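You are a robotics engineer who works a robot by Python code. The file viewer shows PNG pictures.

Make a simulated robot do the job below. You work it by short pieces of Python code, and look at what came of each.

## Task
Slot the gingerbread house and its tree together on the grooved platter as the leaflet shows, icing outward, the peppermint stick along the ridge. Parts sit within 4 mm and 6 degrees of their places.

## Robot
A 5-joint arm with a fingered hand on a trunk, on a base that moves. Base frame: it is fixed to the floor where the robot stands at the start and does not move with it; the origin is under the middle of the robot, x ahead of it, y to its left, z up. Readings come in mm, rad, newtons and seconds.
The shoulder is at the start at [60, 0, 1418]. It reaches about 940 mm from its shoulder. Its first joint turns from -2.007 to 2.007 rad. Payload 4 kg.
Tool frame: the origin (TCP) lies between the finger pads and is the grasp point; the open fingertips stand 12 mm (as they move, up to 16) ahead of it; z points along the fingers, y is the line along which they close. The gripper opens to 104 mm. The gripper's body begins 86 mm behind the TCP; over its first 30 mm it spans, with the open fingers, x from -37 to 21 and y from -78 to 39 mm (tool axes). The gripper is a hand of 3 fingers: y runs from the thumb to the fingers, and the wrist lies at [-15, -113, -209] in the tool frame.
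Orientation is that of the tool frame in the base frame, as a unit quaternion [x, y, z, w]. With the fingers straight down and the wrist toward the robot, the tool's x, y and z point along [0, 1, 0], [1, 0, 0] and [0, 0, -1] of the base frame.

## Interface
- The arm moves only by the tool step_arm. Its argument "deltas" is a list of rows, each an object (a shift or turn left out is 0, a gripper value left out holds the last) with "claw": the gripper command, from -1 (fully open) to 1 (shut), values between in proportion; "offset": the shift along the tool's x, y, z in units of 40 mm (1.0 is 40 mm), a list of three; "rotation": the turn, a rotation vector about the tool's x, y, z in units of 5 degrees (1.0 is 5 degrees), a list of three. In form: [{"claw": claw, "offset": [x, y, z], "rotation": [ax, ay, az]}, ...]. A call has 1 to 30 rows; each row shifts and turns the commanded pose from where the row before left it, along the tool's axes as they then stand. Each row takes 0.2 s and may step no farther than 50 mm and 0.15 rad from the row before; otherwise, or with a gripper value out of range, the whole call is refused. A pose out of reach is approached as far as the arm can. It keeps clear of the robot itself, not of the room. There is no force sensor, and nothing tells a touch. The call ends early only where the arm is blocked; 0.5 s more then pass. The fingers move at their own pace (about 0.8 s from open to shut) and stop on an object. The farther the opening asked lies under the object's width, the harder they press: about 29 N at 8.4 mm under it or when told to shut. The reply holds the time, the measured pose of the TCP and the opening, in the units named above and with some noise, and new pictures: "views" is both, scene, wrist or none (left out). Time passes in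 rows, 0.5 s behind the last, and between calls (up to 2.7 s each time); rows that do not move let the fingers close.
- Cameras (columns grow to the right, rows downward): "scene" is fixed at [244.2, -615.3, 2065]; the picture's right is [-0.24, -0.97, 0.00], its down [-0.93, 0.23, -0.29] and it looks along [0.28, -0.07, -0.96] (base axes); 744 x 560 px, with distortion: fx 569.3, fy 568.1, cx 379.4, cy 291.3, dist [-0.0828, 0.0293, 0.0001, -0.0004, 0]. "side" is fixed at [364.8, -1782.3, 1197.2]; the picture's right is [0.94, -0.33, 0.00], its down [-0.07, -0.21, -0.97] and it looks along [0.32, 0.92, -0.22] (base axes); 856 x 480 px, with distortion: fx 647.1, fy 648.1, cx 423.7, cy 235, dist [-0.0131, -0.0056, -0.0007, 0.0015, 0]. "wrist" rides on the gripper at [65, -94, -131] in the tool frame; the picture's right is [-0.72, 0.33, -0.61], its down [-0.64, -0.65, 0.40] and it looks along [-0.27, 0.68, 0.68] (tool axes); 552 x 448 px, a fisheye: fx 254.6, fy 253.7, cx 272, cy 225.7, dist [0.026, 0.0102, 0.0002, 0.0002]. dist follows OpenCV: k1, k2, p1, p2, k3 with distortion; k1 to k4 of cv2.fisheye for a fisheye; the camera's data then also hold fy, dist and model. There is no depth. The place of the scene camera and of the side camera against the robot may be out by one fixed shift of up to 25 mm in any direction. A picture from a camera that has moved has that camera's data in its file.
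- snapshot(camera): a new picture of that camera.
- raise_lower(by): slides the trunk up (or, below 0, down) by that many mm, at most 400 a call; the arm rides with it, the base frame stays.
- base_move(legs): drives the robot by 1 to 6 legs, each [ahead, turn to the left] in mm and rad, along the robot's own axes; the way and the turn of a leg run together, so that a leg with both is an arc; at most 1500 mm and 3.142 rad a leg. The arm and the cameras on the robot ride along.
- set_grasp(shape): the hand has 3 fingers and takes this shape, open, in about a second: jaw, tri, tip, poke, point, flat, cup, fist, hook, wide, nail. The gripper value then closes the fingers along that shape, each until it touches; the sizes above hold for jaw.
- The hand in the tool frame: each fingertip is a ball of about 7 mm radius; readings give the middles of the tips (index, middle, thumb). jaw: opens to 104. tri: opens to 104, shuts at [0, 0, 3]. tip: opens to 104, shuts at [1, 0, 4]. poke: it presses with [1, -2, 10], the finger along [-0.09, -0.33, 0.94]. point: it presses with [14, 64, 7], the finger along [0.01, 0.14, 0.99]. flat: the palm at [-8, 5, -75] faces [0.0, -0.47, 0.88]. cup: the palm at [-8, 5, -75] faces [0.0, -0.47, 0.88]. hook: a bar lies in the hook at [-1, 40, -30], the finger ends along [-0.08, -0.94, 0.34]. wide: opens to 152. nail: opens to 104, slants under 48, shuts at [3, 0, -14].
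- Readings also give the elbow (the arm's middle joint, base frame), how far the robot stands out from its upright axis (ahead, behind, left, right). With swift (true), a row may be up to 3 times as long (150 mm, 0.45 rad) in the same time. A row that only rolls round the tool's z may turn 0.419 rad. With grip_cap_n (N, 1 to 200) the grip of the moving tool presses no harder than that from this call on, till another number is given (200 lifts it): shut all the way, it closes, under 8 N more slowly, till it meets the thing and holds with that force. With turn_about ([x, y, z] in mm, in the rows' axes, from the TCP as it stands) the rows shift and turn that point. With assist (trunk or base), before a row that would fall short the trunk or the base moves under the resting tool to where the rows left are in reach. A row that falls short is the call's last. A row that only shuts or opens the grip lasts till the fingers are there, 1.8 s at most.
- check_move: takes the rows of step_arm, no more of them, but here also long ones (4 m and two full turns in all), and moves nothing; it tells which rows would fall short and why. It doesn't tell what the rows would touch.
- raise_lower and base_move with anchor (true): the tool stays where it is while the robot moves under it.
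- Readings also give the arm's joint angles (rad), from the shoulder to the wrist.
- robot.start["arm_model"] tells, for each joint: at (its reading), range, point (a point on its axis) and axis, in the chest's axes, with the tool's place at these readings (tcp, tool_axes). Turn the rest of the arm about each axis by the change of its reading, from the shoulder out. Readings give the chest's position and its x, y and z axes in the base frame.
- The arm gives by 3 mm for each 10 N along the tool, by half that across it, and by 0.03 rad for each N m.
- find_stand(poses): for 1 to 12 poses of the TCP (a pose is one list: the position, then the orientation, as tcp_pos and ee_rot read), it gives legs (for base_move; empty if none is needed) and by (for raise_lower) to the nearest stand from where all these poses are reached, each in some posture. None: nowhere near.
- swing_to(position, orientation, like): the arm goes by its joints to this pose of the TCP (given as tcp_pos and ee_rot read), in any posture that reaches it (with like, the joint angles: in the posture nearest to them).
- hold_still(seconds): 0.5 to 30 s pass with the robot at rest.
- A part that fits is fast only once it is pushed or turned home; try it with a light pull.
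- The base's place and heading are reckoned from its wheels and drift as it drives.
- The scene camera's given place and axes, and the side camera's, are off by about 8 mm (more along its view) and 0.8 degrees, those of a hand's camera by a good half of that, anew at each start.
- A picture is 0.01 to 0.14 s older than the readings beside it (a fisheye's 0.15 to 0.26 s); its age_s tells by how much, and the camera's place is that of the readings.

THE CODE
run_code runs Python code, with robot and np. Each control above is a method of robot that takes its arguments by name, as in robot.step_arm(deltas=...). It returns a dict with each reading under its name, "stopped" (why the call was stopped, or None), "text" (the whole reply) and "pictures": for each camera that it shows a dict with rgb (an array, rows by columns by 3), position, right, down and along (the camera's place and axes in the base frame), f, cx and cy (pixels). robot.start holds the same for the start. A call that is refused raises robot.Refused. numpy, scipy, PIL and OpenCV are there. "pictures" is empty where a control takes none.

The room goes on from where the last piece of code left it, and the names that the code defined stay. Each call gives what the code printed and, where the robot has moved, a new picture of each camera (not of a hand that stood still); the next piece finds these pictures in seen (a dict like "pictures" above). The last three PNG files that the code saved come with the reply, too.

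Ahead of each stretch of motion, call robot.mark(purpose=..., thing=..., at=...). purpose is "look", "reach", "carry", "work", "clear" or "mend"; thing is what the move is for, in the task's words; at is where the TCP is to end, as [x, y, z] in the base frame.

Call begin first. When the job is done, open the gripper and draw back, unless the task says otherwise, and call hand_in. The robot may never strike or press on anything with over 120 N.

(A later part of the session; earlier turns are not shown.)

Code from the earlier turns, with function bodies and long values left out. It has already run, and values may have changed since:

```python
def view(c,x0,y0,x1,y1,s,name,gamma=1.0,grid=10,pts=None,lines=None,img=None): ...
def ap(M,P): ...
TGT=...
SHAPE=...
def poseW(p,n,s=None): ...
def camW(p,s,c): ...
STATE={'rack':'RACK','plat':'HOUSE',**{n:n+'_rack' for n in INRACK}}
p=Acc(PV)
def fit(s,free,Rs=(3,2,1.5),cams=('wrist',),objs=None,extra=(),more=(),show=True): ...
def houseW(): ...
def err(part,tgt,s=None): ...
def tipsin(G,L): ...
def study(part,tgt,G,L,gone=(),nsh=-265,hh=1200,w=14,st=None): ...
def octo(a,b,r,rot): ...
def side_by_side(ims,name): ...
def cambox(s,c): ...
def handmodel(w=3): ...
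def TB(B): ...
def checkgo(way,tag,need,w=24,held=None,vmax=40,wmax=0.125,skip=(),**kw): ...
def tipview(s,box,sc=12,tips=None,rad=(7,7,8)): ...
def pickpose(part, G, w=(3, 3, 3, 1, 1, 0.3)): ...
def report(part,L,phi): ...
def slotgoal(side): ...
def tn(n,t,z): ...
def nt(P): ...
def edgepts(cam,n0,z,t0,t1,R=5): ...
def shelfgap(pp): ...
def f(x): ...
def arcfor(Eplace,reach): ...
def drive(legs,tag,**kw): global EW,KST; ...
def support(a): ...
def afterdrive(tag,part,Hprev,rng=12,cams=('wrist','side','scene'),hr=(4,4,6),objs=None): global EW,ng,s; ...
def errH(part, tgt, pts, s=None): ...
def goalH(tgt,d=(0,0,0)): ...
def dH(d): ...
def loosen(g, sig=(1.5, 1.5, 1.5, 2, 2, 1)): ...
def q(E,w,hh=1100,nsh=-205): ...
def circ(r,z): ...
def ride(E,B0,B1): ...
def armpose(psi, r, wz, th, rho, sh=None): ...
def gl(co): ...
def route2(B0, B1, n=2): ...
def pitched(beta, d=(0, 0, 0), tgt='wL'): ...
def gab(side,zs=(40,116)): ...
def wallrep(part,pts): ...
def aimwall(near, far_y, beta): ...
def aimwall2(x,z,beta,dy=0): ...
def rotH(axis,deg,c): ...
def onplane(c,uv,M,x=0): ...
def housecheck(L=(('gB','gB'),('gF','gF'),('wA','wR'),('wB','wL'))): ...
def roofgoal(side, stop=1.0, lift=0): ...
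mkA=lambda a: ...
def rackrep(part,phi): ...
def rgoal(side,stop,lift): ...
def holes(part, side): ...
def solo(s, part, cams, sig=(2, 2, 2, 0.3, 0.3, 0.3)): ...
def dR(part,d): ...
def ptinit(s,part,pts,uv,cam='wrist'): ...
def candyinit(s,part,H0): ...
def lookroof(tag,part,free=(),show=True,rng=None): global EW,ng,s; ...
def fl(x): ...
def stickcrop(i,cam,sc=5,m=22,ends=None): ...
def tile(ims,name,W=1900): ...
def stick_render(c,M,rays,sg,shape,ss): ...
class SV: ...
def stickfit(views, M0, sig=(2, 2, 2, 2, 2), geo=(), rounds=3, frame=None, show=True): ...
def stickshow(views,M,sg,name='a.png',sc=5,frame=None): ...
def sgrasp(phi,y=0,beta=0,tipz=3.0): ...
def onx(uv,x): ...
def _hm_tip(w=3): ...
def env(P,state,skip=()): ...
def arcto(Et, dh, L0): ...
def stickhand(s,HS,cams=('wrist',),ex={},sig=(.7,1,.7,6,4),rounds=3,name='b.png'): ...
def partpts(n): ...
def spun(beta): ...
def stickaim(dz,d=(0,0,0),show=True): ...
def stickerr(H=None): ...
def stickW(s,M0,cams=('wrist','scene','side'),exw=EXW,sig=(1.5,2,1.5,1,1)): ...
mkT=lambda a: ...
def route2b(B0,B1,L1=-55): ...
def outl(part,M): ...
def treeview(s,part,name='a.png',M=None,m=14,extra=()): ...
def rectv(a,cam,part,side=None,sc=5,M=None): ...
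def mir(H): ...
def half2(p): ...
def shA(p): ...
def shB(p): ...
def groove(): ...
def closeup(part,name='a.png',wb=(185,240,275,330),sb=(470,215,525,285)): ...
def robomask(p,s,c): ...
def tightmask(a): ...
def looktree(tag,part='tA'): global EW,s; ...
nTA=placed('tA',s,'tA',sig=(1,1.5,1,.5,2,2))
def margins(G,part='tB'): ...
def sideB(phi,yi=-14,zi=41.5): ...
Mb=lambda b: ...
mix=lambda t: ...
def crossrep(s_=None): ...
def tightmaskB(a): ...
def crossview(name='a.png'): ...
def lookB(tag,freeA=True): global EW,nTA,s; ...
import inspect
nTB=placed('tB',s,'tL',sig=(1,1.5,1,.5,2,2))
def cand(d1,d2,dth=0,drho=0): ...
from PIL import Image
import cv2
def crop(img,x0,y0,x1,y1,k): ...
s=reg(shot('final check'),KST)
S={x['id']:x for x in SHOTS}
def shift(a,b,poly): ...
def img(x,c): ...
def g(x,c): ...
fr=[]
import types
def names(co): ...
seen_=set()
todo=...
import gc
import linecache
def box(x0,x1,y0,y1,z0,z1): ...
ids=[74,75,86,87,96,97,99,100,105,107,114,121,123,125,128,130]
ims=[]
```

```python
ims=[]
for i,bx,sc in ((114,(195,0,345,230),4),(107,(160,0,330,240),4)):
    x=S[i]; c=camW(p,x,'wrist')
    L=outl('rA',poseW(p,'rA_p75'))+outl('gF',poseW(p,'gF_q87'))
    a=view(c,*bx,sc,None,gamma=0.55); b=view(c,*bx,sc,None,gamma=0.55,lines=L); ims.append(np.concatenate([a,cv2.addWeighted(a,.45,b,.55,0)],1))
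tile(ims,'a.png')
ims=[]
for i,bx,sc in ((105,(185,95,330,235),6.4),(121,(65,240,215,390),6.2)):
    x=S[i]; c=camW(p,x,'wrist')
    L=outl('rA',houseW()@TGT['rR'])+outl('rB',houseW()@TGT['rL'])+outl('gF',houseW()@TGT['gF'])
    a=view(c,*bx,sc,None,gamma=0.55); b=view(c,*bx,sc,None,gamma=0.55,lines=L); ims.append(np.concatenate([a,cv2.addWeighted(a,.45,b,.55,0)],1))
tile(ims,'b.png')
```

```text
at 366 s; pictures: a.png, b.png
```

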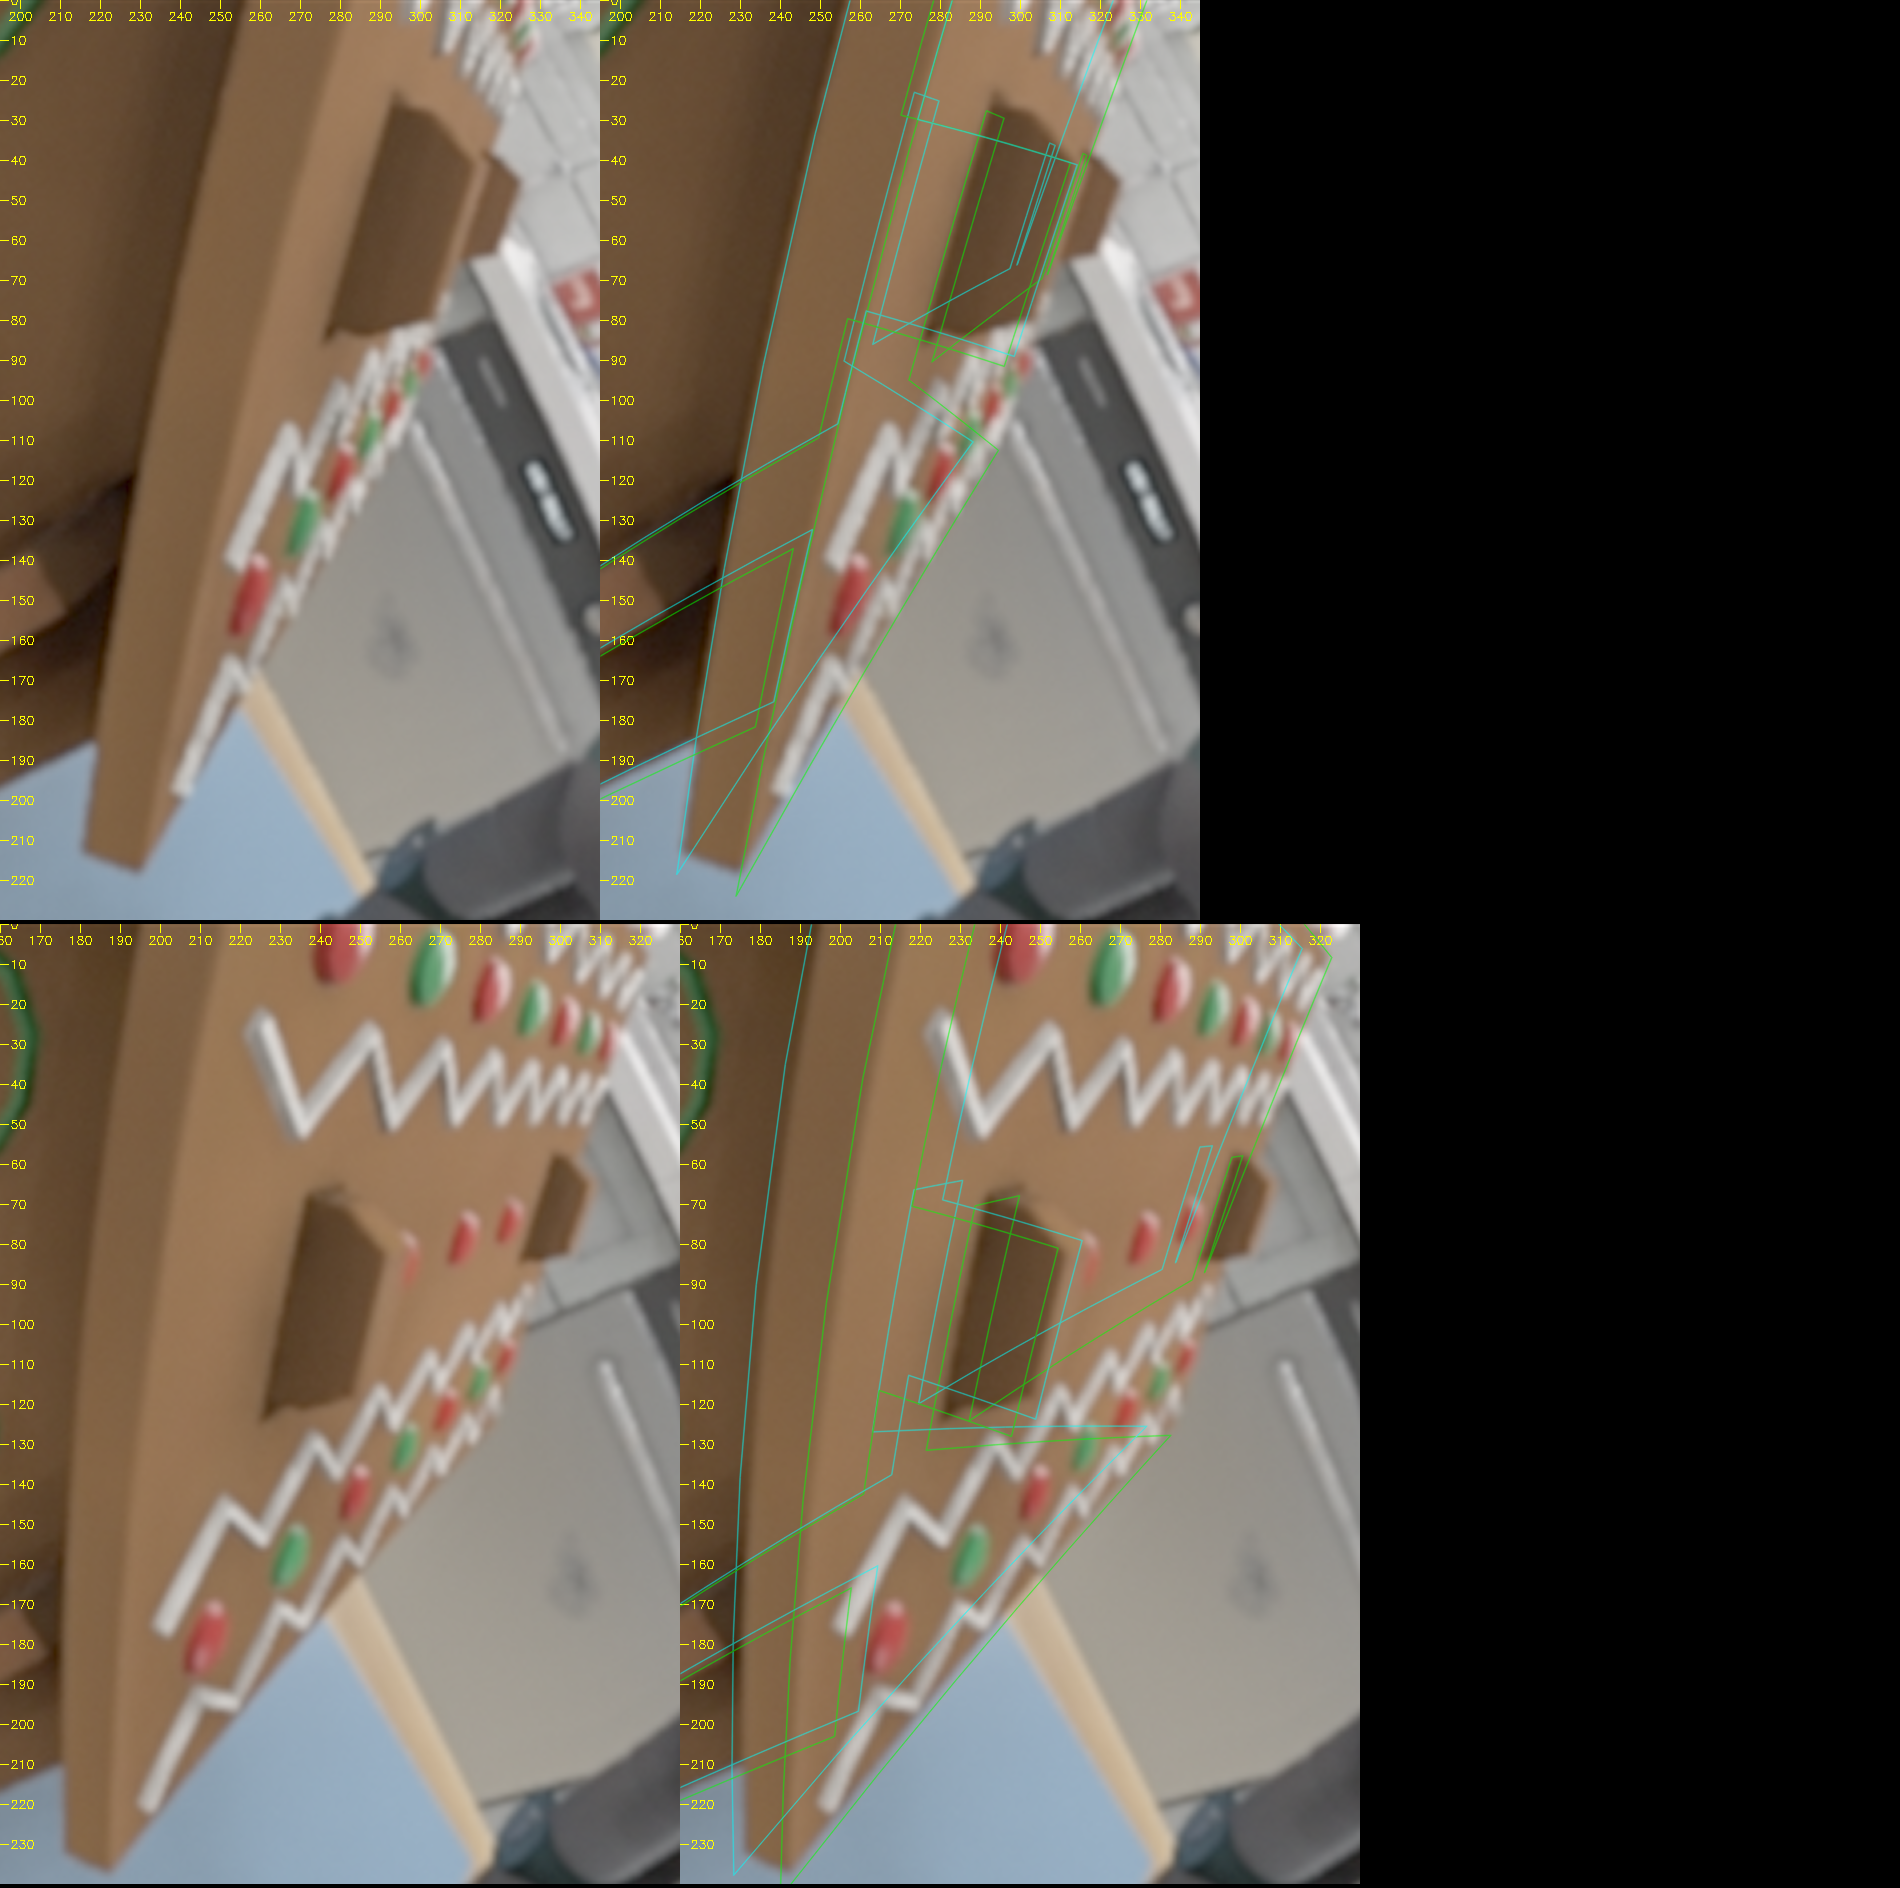

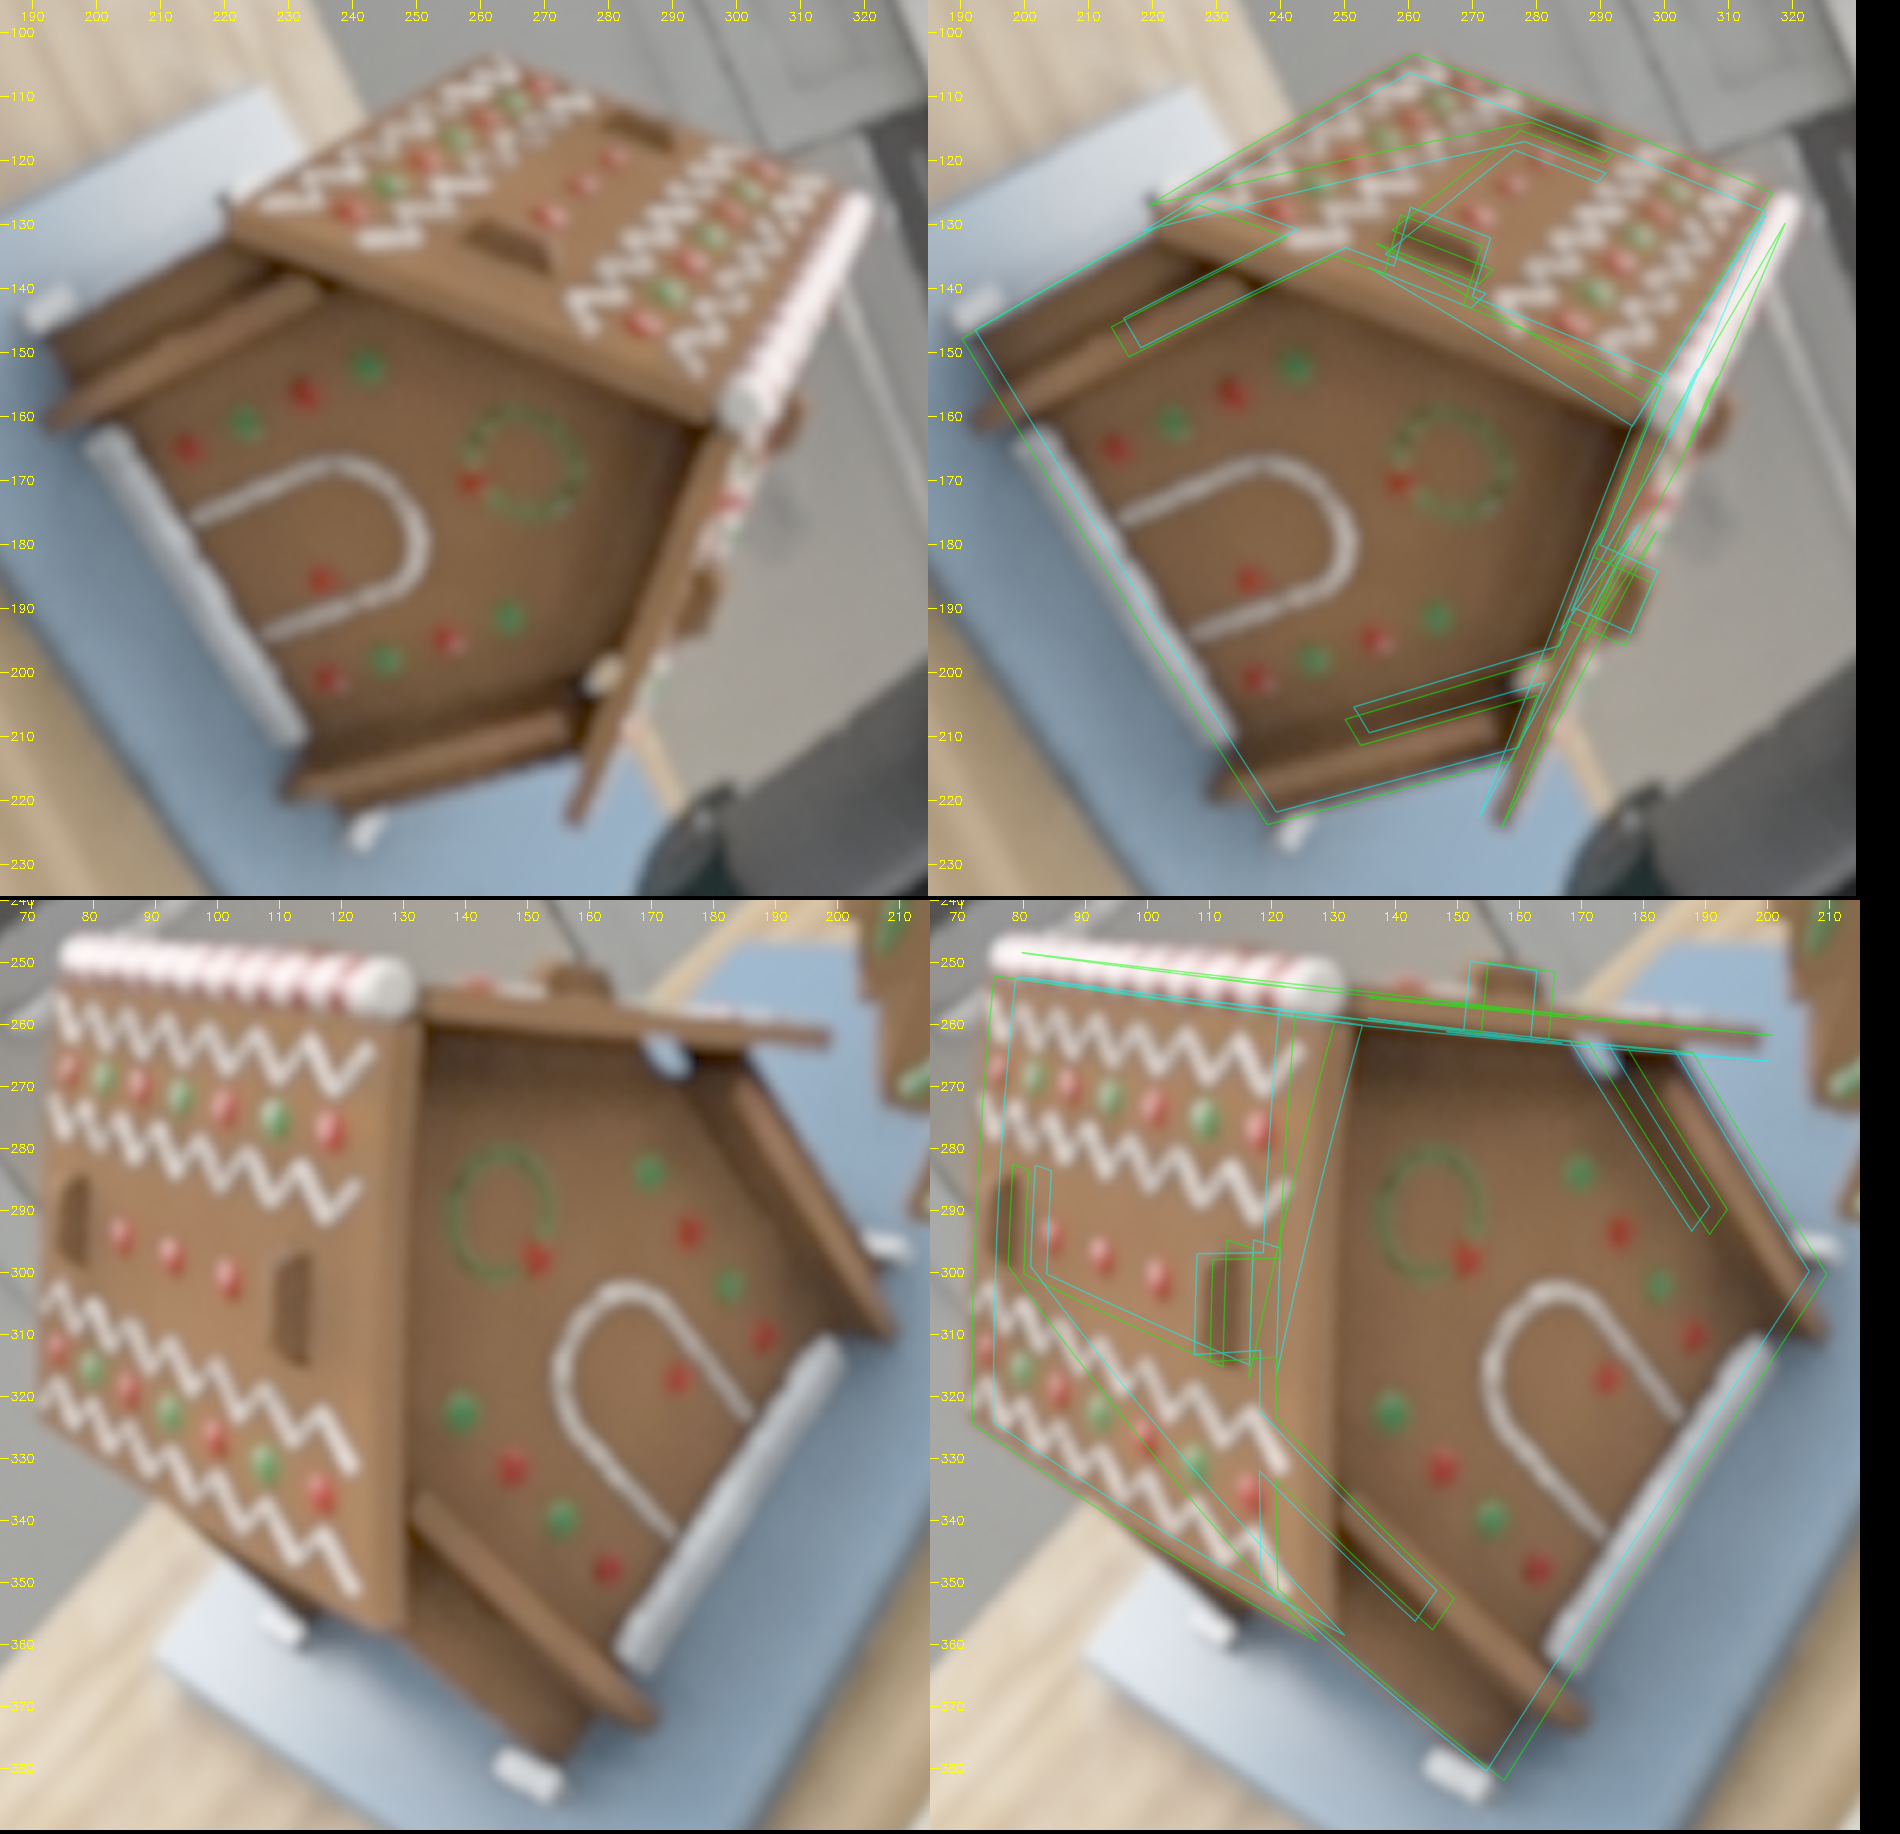

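Request:
hand_in()

```text
Handed in.
```

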